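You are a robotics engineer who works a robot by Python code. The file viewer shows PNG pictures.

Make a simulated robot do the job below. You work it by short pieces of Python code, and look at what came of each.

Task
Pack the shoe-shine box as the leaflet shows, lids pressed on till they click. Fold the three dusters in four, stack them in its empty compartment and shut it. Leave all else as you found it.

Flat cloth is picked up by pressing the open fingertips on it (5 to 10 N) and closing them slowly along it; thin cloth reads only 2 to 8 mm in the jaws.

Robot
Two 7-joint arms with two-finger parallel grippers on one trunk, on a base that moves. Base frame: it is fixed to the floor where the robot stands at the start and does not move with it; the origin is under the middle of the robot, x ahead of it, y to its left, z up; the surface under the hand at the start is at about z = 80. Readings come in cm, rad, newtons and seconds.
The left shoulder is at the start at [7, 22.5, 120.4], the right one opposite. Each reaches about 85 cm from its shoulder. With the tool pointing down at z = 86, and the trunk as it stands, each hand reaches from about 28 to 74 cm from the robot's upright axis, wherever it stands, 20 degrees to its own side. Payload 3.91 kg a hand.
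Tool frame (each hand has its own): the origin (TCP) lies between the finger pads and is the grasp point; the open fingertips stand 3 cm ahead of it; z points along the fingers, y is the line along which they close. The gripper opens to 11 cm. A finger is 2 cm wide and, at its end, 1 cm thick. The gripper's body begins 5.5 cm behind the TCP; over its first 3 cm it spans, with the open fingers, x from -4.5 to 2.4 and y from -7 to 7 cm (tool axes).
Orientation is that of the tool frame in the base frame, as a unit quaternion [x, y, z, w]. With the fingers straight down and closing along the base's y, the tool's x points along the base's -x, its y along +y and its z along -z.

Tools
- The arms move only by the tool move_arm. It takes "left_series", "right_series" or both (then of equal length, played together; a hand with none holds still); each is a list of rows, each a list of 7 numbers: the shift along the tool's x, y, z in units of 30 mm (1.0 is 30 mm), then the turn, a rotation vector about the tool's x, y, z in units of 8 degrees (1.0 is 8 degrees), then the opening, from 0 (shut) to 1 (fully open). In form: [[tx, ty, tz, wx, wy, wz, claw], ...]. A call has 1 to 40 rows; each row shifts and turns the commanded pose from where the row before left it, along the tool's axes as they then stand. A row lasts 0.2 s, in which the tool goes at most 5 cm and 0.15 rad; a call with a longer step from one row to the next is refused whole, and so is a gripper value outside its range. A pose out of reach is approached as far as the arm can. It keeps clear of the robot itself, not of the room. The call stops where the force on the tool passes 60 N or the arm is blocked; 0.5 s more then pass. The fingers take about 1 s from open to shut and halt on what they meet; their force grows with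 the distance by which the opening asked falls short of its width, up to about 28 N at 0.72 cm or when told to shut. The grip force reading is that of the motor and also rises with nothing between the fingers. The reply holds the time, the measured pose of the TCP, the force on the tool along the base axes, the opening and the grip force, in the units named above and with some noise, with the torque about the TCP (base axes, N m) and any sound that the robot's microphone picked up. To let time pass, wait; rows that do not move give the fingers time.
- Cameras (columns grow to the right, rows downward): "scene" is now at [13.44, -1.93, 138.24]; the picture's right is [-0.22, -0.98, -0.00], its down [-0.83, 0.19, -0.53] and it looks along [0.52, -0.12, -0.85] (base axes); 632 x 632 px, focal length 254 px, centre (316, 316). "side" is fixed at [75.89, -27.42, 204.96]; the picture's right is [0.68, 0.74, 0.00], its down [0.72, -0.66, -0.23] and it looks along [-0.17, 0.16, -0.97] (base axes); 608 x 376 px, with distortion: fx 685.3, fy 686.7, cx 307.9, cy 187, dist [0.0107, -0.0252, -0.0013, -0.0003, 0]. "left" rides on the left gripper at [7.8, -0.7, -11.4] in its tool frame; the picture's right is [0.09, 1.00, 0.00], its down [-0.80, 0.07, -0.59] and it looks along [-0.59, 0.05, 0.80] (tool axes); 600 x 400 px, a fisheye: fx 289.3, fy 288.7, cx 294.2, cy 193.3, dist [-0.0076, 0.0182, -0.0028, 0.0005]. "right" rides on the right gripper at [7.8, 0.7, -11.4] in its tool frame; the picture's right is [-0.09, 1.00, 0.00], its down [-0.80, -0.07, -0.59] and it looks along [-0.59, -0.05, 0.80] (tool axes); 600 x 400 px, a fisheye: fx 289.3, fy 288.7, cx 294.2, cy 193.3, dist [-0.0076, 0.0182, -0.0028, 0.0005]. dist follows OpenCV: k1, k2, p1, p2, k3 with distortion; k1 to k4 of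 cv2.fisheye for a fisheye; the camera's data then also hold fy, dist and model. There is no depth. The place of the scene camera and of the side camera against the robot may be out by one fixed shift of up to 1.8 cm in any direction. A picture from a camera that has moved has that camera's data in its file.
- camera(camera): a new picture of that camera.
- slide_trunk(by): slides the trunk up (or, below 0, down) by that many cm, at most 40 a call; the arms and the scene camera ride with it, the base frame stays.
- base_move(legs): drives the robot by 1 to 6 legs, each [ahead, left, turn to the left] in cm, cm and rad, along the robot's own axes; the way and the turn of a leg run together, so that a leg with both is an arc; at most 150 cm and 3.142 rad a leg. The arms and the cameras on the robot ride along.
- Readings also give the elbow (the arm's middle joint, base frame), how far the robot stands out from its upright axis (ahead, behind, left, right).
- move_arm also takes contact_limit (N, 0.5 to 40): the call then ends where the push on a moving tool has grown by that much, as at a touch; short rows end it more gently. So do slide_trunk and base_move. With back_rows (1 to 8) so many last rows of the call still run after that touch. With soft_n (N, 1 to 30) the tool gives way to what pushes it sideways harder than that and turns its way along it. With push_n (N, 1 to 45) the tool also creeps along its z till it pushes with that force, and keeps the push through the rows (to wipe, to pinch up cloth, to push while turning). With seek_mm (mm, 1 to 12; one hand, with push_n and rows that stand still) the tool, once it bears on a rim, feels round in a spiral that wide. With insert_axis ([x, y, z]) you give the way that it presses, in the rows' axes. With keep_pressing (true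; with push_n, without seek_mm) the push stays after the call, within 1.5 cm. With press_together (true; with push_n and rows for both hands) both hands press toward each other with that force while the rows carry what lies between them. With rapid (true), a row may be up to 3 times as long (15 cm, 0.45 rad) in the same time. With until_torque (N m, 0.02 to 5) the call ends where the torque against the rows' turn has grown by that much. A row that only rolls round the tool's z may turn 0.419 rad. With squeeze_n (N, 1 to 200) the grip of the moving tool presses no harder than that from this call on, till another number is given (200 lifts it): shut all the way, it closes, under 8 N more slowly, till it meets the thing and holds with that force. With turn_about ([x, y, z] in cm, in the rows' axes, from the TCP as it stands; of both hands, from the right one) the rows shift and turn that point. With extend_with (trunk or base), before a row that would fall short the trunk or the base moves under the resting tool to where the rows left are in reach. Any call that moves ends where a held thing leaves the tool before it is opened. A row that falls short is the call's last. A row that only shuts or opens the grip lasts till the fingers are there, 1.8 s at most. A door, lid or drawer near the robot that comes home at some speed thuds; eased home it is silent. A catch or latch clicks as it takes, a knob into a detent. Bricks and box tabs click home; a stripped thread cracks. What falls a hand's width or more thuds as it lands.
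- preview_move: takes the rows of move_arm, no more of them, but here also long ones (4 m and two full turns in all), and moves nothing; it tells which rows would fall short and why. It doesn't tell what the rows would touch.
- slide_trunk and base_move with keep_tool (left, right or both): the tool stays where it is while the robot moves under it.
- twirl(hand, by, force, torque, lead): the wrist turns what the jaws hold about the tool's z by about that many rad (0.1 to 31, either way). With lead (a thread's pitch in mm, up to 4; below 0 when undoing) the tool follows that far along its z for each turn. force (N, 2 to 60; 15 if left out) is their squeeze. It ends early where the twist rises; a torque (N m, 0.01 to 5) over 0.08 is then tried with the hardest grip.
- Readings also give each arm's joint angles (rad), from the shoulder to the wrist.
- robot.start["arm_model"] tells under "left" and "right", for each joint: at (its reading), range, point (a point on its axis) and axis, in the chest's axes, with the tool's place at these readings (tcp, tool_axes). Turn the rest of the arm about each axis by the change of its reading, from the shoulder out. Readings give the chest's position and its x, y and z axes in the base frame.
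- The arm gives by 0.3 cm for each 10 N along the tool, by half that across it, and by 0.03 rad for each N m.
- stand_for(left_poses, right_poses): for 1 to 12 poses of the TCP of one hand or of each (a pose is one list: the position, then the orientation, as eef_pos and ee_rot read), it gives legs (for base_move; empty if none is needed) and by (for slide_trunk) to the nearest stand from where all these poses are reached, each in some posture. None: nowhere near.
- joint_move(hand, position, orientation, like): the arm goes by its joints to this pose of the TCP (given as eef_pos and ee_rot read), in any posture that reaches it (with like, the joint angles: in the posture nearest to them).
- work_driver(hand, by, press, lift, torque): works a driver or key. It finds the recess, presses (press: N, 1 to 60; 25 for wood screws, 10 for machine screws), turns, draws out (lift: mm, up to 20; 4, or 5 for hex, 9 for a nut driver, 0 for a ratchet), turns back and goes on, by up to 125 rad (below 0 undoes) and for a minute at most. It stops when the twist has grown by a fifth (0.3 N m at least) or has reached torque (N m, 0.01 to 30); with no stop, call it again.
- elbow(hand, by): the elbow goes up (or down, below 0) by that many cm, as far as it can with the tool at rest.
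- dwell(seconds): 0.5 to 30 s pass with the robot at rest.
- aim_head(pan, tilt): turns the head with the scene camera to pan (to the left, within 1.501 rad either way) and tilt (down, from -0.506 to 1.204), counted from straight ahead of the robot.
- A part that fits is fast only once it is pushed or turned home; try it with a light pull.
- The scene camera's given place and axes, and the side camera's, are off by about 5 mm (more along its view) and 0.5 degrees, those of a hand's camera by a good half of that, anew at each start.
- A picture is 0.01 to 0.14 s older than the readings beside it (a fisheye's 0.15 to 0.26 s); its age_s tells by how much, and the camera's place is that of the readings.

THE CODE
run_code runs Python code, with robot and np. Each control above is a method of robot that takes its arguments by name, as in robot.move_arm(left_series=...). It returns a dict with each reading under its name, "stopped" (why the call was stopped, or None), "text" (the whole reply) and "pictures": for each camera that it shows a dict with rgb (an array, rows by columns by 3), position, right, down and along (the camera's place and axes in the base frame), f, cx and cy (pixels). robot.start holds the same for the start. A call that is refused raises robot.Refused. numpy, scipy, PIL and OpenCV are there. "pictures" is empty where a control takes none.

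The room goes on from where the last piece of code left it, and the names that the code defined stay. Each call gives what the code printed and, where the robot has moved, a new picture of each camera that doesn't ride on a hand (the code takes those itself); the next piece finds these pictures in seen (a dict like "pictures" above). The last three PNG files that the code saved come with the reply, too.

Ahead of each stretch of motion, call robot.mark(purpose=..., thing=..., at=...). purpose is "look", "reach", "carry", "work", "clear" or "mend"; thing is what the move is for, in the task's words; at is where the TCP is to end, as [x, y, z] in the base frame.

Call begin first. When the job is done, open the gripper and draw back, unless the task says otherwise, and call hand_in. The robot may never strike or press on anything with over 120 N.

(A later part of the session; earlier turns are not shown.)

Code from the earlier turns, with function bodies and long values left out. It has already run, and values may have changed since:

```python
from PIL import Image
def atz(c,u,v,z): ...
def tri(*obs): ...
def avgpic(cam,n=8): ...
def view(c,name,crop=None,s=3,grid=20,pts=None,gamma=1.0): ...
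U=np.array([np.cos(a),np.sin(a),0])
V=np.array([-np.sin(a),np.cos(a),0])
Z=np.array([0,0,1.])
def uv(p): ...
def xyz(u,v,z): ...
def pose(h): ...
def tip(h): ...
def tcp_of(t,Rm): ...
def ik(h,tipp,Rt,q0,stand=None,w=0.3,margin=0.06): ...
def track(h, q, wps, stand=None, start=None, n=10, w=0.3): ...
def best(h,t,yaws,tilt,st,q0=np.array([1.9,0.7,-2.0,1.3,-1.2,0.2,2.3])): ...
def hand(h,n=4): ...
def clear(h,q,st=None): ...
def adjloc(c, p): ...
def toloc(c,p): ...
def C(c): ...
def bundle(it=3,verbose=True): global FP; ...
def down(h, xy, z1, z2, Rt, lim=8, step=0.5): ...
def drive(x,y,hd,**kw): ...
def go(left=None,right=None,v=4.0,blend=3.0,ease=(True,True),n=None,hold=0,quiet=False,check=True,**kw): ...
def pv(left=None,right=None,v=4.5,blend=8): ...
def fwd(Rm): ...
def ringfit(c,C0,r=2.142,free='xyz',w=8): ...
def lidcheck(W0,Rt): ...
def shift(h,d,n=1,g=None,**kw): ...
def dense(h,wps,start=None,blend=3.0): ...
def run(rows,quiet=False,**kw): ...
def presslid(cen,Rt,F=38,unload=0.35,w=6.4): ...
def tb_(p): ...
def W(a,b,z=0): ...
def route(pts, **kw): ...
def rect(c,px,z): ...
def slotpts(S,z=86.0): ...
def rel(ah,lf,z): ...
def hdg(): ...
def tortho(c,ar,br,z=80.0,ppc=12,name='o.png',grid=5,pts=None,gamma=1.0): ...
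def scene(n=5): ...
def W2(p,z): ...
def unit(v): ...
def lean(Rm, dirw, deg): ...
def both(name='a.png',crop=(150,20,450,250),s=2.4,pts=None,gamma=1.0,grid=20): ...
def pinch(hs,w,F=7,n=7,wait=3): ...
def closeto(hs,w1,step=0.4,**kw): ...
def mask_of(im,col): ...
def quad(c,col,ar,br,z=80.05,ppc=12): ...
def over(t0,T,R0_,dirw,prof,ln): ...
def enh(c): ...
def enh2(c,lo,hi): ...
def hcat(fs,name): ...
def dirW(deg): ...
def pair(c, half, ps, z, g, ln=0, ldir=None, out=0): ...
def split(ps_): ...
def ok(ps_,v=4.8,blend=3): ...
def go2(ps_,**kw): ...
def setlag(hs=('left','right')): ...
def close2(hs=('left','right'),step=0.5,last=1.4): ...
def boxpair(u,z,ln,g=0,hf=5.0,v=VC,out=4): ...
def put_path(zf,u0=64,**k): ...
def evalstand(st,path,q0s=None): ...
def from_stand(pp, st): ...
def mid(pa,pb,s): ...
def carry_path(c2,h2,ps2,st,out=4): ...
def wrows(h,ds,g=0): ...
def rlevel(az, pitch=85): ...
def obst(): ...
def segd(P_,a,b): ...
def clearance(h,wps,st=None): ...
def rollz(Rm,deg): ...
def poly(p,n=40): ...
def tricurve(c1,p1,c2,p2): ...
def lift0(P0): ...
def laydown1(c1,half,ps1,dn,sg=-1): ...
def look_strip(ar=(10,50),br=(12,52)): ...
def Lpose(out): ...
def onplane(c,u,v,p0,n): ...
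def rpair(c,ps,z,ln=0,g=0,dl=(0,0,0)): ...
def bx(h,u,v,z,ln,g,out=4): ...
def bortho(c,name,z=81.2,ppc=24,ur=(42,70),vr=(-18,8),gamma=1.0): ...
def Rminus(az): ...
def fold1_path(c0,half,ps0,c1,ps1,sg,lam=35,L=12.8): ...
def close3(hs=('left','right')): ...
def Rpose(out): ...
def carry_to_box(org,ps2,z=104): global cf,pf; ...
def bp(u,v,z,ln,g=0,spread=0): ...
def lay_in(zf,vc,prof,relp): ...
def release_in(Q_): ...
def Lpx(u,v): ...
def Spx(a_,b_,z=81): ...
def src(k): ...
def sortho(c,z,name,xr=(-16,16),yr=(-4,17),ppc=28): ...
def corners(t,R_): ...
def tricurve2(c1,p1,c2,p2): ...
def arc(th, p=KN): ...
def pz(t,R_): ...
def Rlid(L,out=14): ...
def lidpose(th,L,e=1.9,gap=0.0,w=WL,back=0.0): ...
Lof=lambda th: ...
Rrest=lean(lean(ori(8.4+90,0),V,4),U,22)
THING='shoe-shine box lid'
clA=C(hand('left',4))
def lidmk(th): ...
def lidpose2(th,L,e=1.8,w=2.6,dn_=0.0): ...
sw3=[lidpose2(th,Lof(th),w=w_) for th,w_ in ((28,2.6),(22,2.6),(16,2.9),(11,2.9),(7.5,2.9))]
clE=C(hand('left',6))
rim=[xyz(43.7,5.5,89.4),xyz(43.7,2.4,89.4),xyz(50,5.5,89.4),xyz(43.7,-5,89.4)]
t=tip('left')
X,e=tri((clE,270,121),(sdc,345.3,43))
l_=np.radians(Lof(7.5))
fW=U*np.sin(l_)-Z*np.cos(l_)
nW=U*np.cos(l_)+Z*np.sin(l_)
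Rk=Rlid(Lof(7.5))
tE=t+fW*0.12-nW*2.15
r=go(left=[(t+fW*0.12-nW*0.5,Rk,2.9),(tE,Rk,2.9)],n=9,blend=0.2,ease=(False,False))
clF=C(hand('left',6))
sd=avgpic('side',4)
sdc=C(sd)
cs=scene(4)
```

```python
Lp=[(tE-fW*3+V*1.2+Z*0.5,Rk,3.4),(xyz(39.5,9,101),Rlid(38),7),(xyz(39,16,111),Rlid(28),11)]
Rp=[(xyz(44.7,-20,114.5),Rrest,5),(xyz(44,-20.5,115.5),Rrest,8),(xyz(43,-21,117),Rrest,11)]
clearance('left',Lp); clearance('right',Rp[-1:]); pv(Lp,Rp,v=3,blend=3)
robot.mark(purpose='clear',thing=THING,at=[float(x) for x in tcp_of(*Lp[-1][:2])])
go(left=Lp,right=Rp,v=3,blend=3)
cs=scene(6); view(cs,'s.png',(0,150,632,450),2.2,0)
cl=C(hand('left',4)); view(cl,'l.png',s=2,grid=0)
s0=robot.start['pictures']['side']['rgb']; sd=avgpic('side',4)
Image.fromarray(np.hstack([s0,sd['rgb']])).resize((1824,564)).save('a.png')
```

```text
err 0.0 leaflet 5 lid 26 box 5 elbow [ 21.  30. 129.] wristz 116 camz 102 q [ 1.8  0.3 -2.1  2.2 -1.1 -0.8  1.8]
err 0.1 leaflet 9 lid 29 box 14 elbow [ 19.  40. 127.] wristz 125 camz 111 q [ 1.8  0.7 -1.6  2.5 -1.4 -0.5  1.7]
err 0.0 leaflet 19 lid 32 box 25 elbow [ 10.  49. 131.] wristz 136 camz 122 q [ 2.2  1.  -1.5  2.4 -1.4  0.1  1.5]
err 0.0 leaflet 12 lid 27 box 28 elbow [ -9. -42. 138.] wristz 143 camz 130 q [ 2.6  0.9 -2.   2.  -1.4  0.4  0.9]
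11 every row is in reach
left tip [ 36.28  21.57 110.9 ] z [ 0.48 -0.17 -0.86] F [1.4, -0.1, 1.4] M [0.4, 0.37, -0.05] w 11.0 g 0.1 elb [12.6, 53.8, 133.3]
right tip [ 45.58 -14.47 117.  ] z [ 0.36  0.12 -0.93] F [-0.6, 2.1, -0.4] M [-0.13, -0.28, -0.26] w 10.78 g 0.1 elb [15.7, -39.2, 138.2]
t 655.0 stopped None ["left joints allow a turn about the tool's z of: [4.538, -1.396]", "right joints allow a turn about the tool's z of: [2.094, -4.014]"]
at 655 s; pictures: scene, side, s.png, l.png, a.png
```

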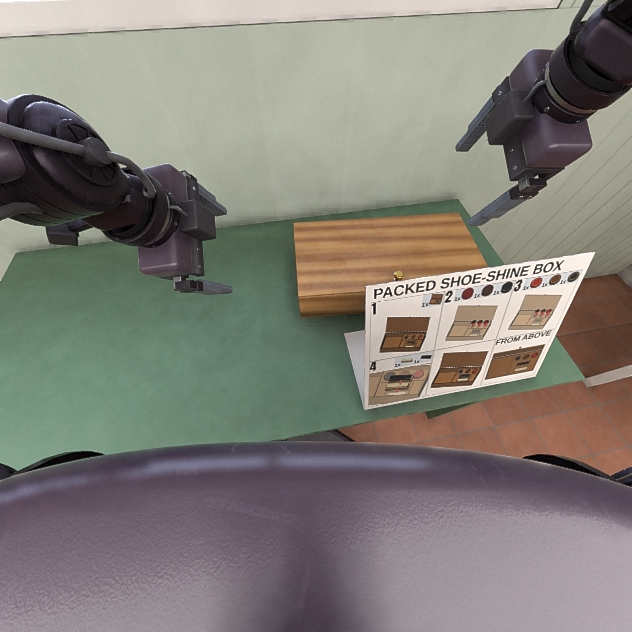

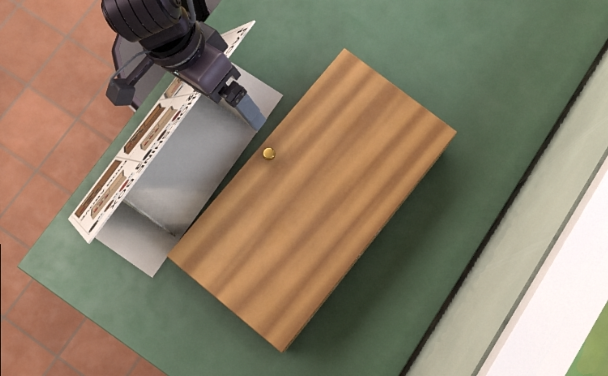

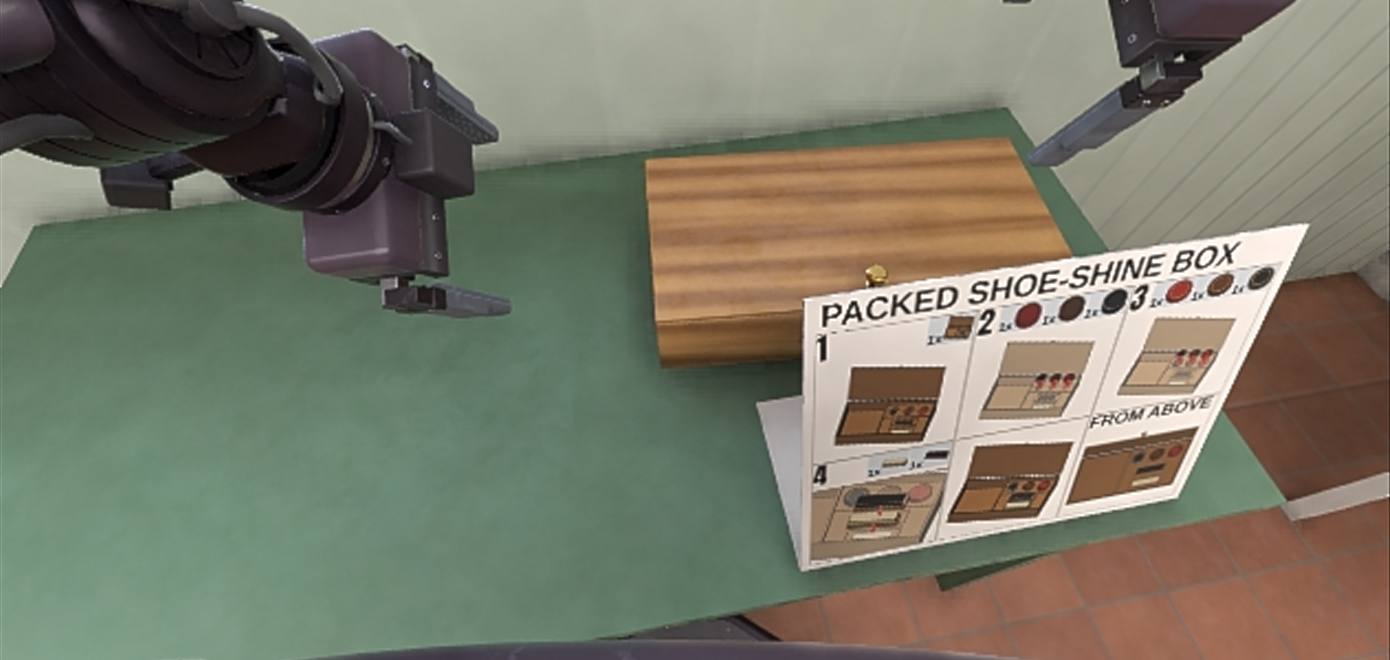

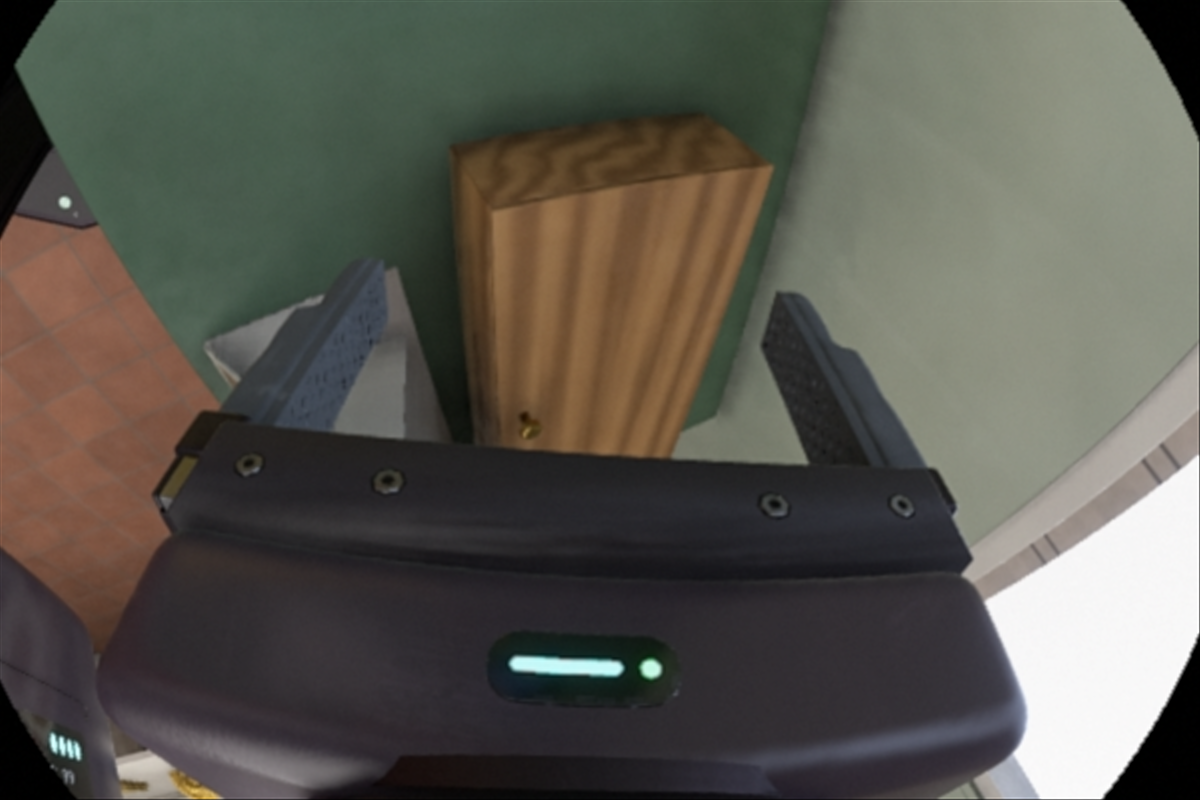

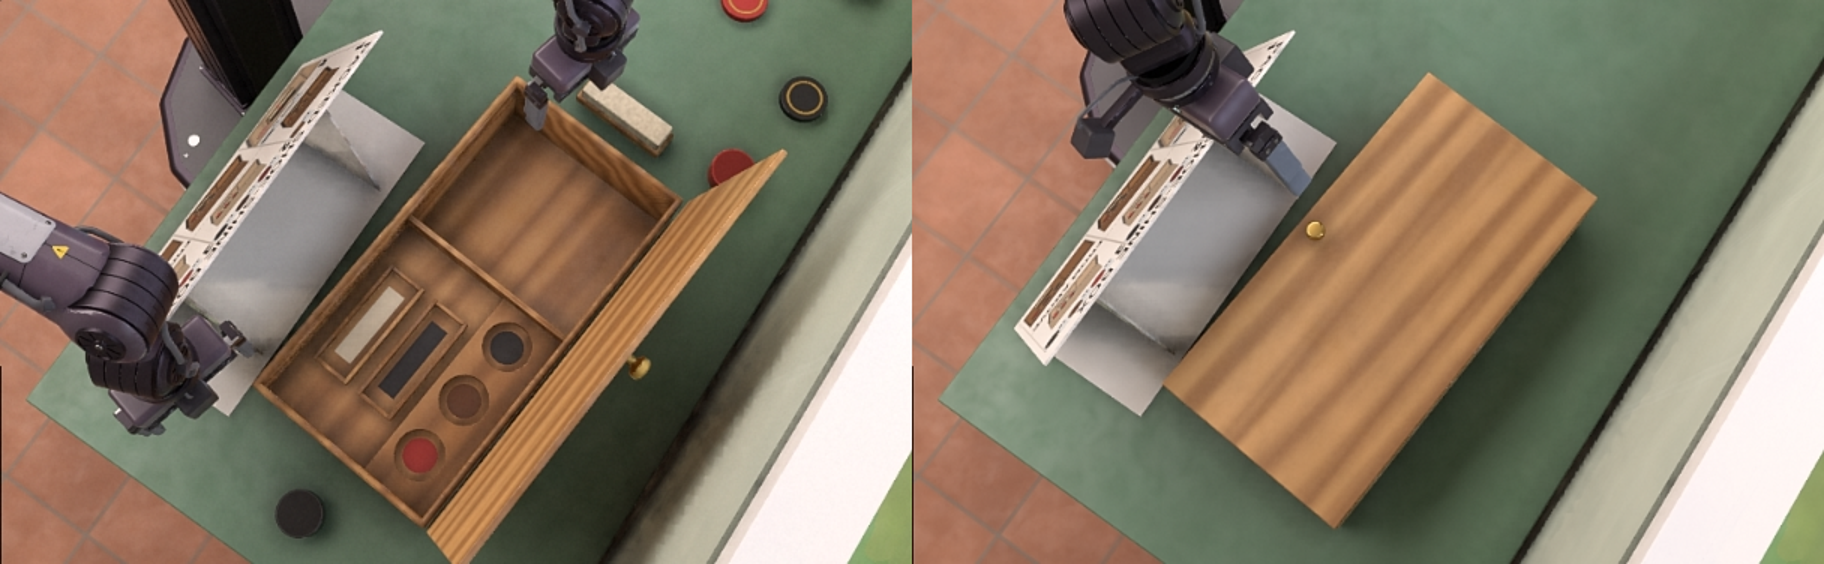

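Request:
hand_in()

```text
Handed in.
```

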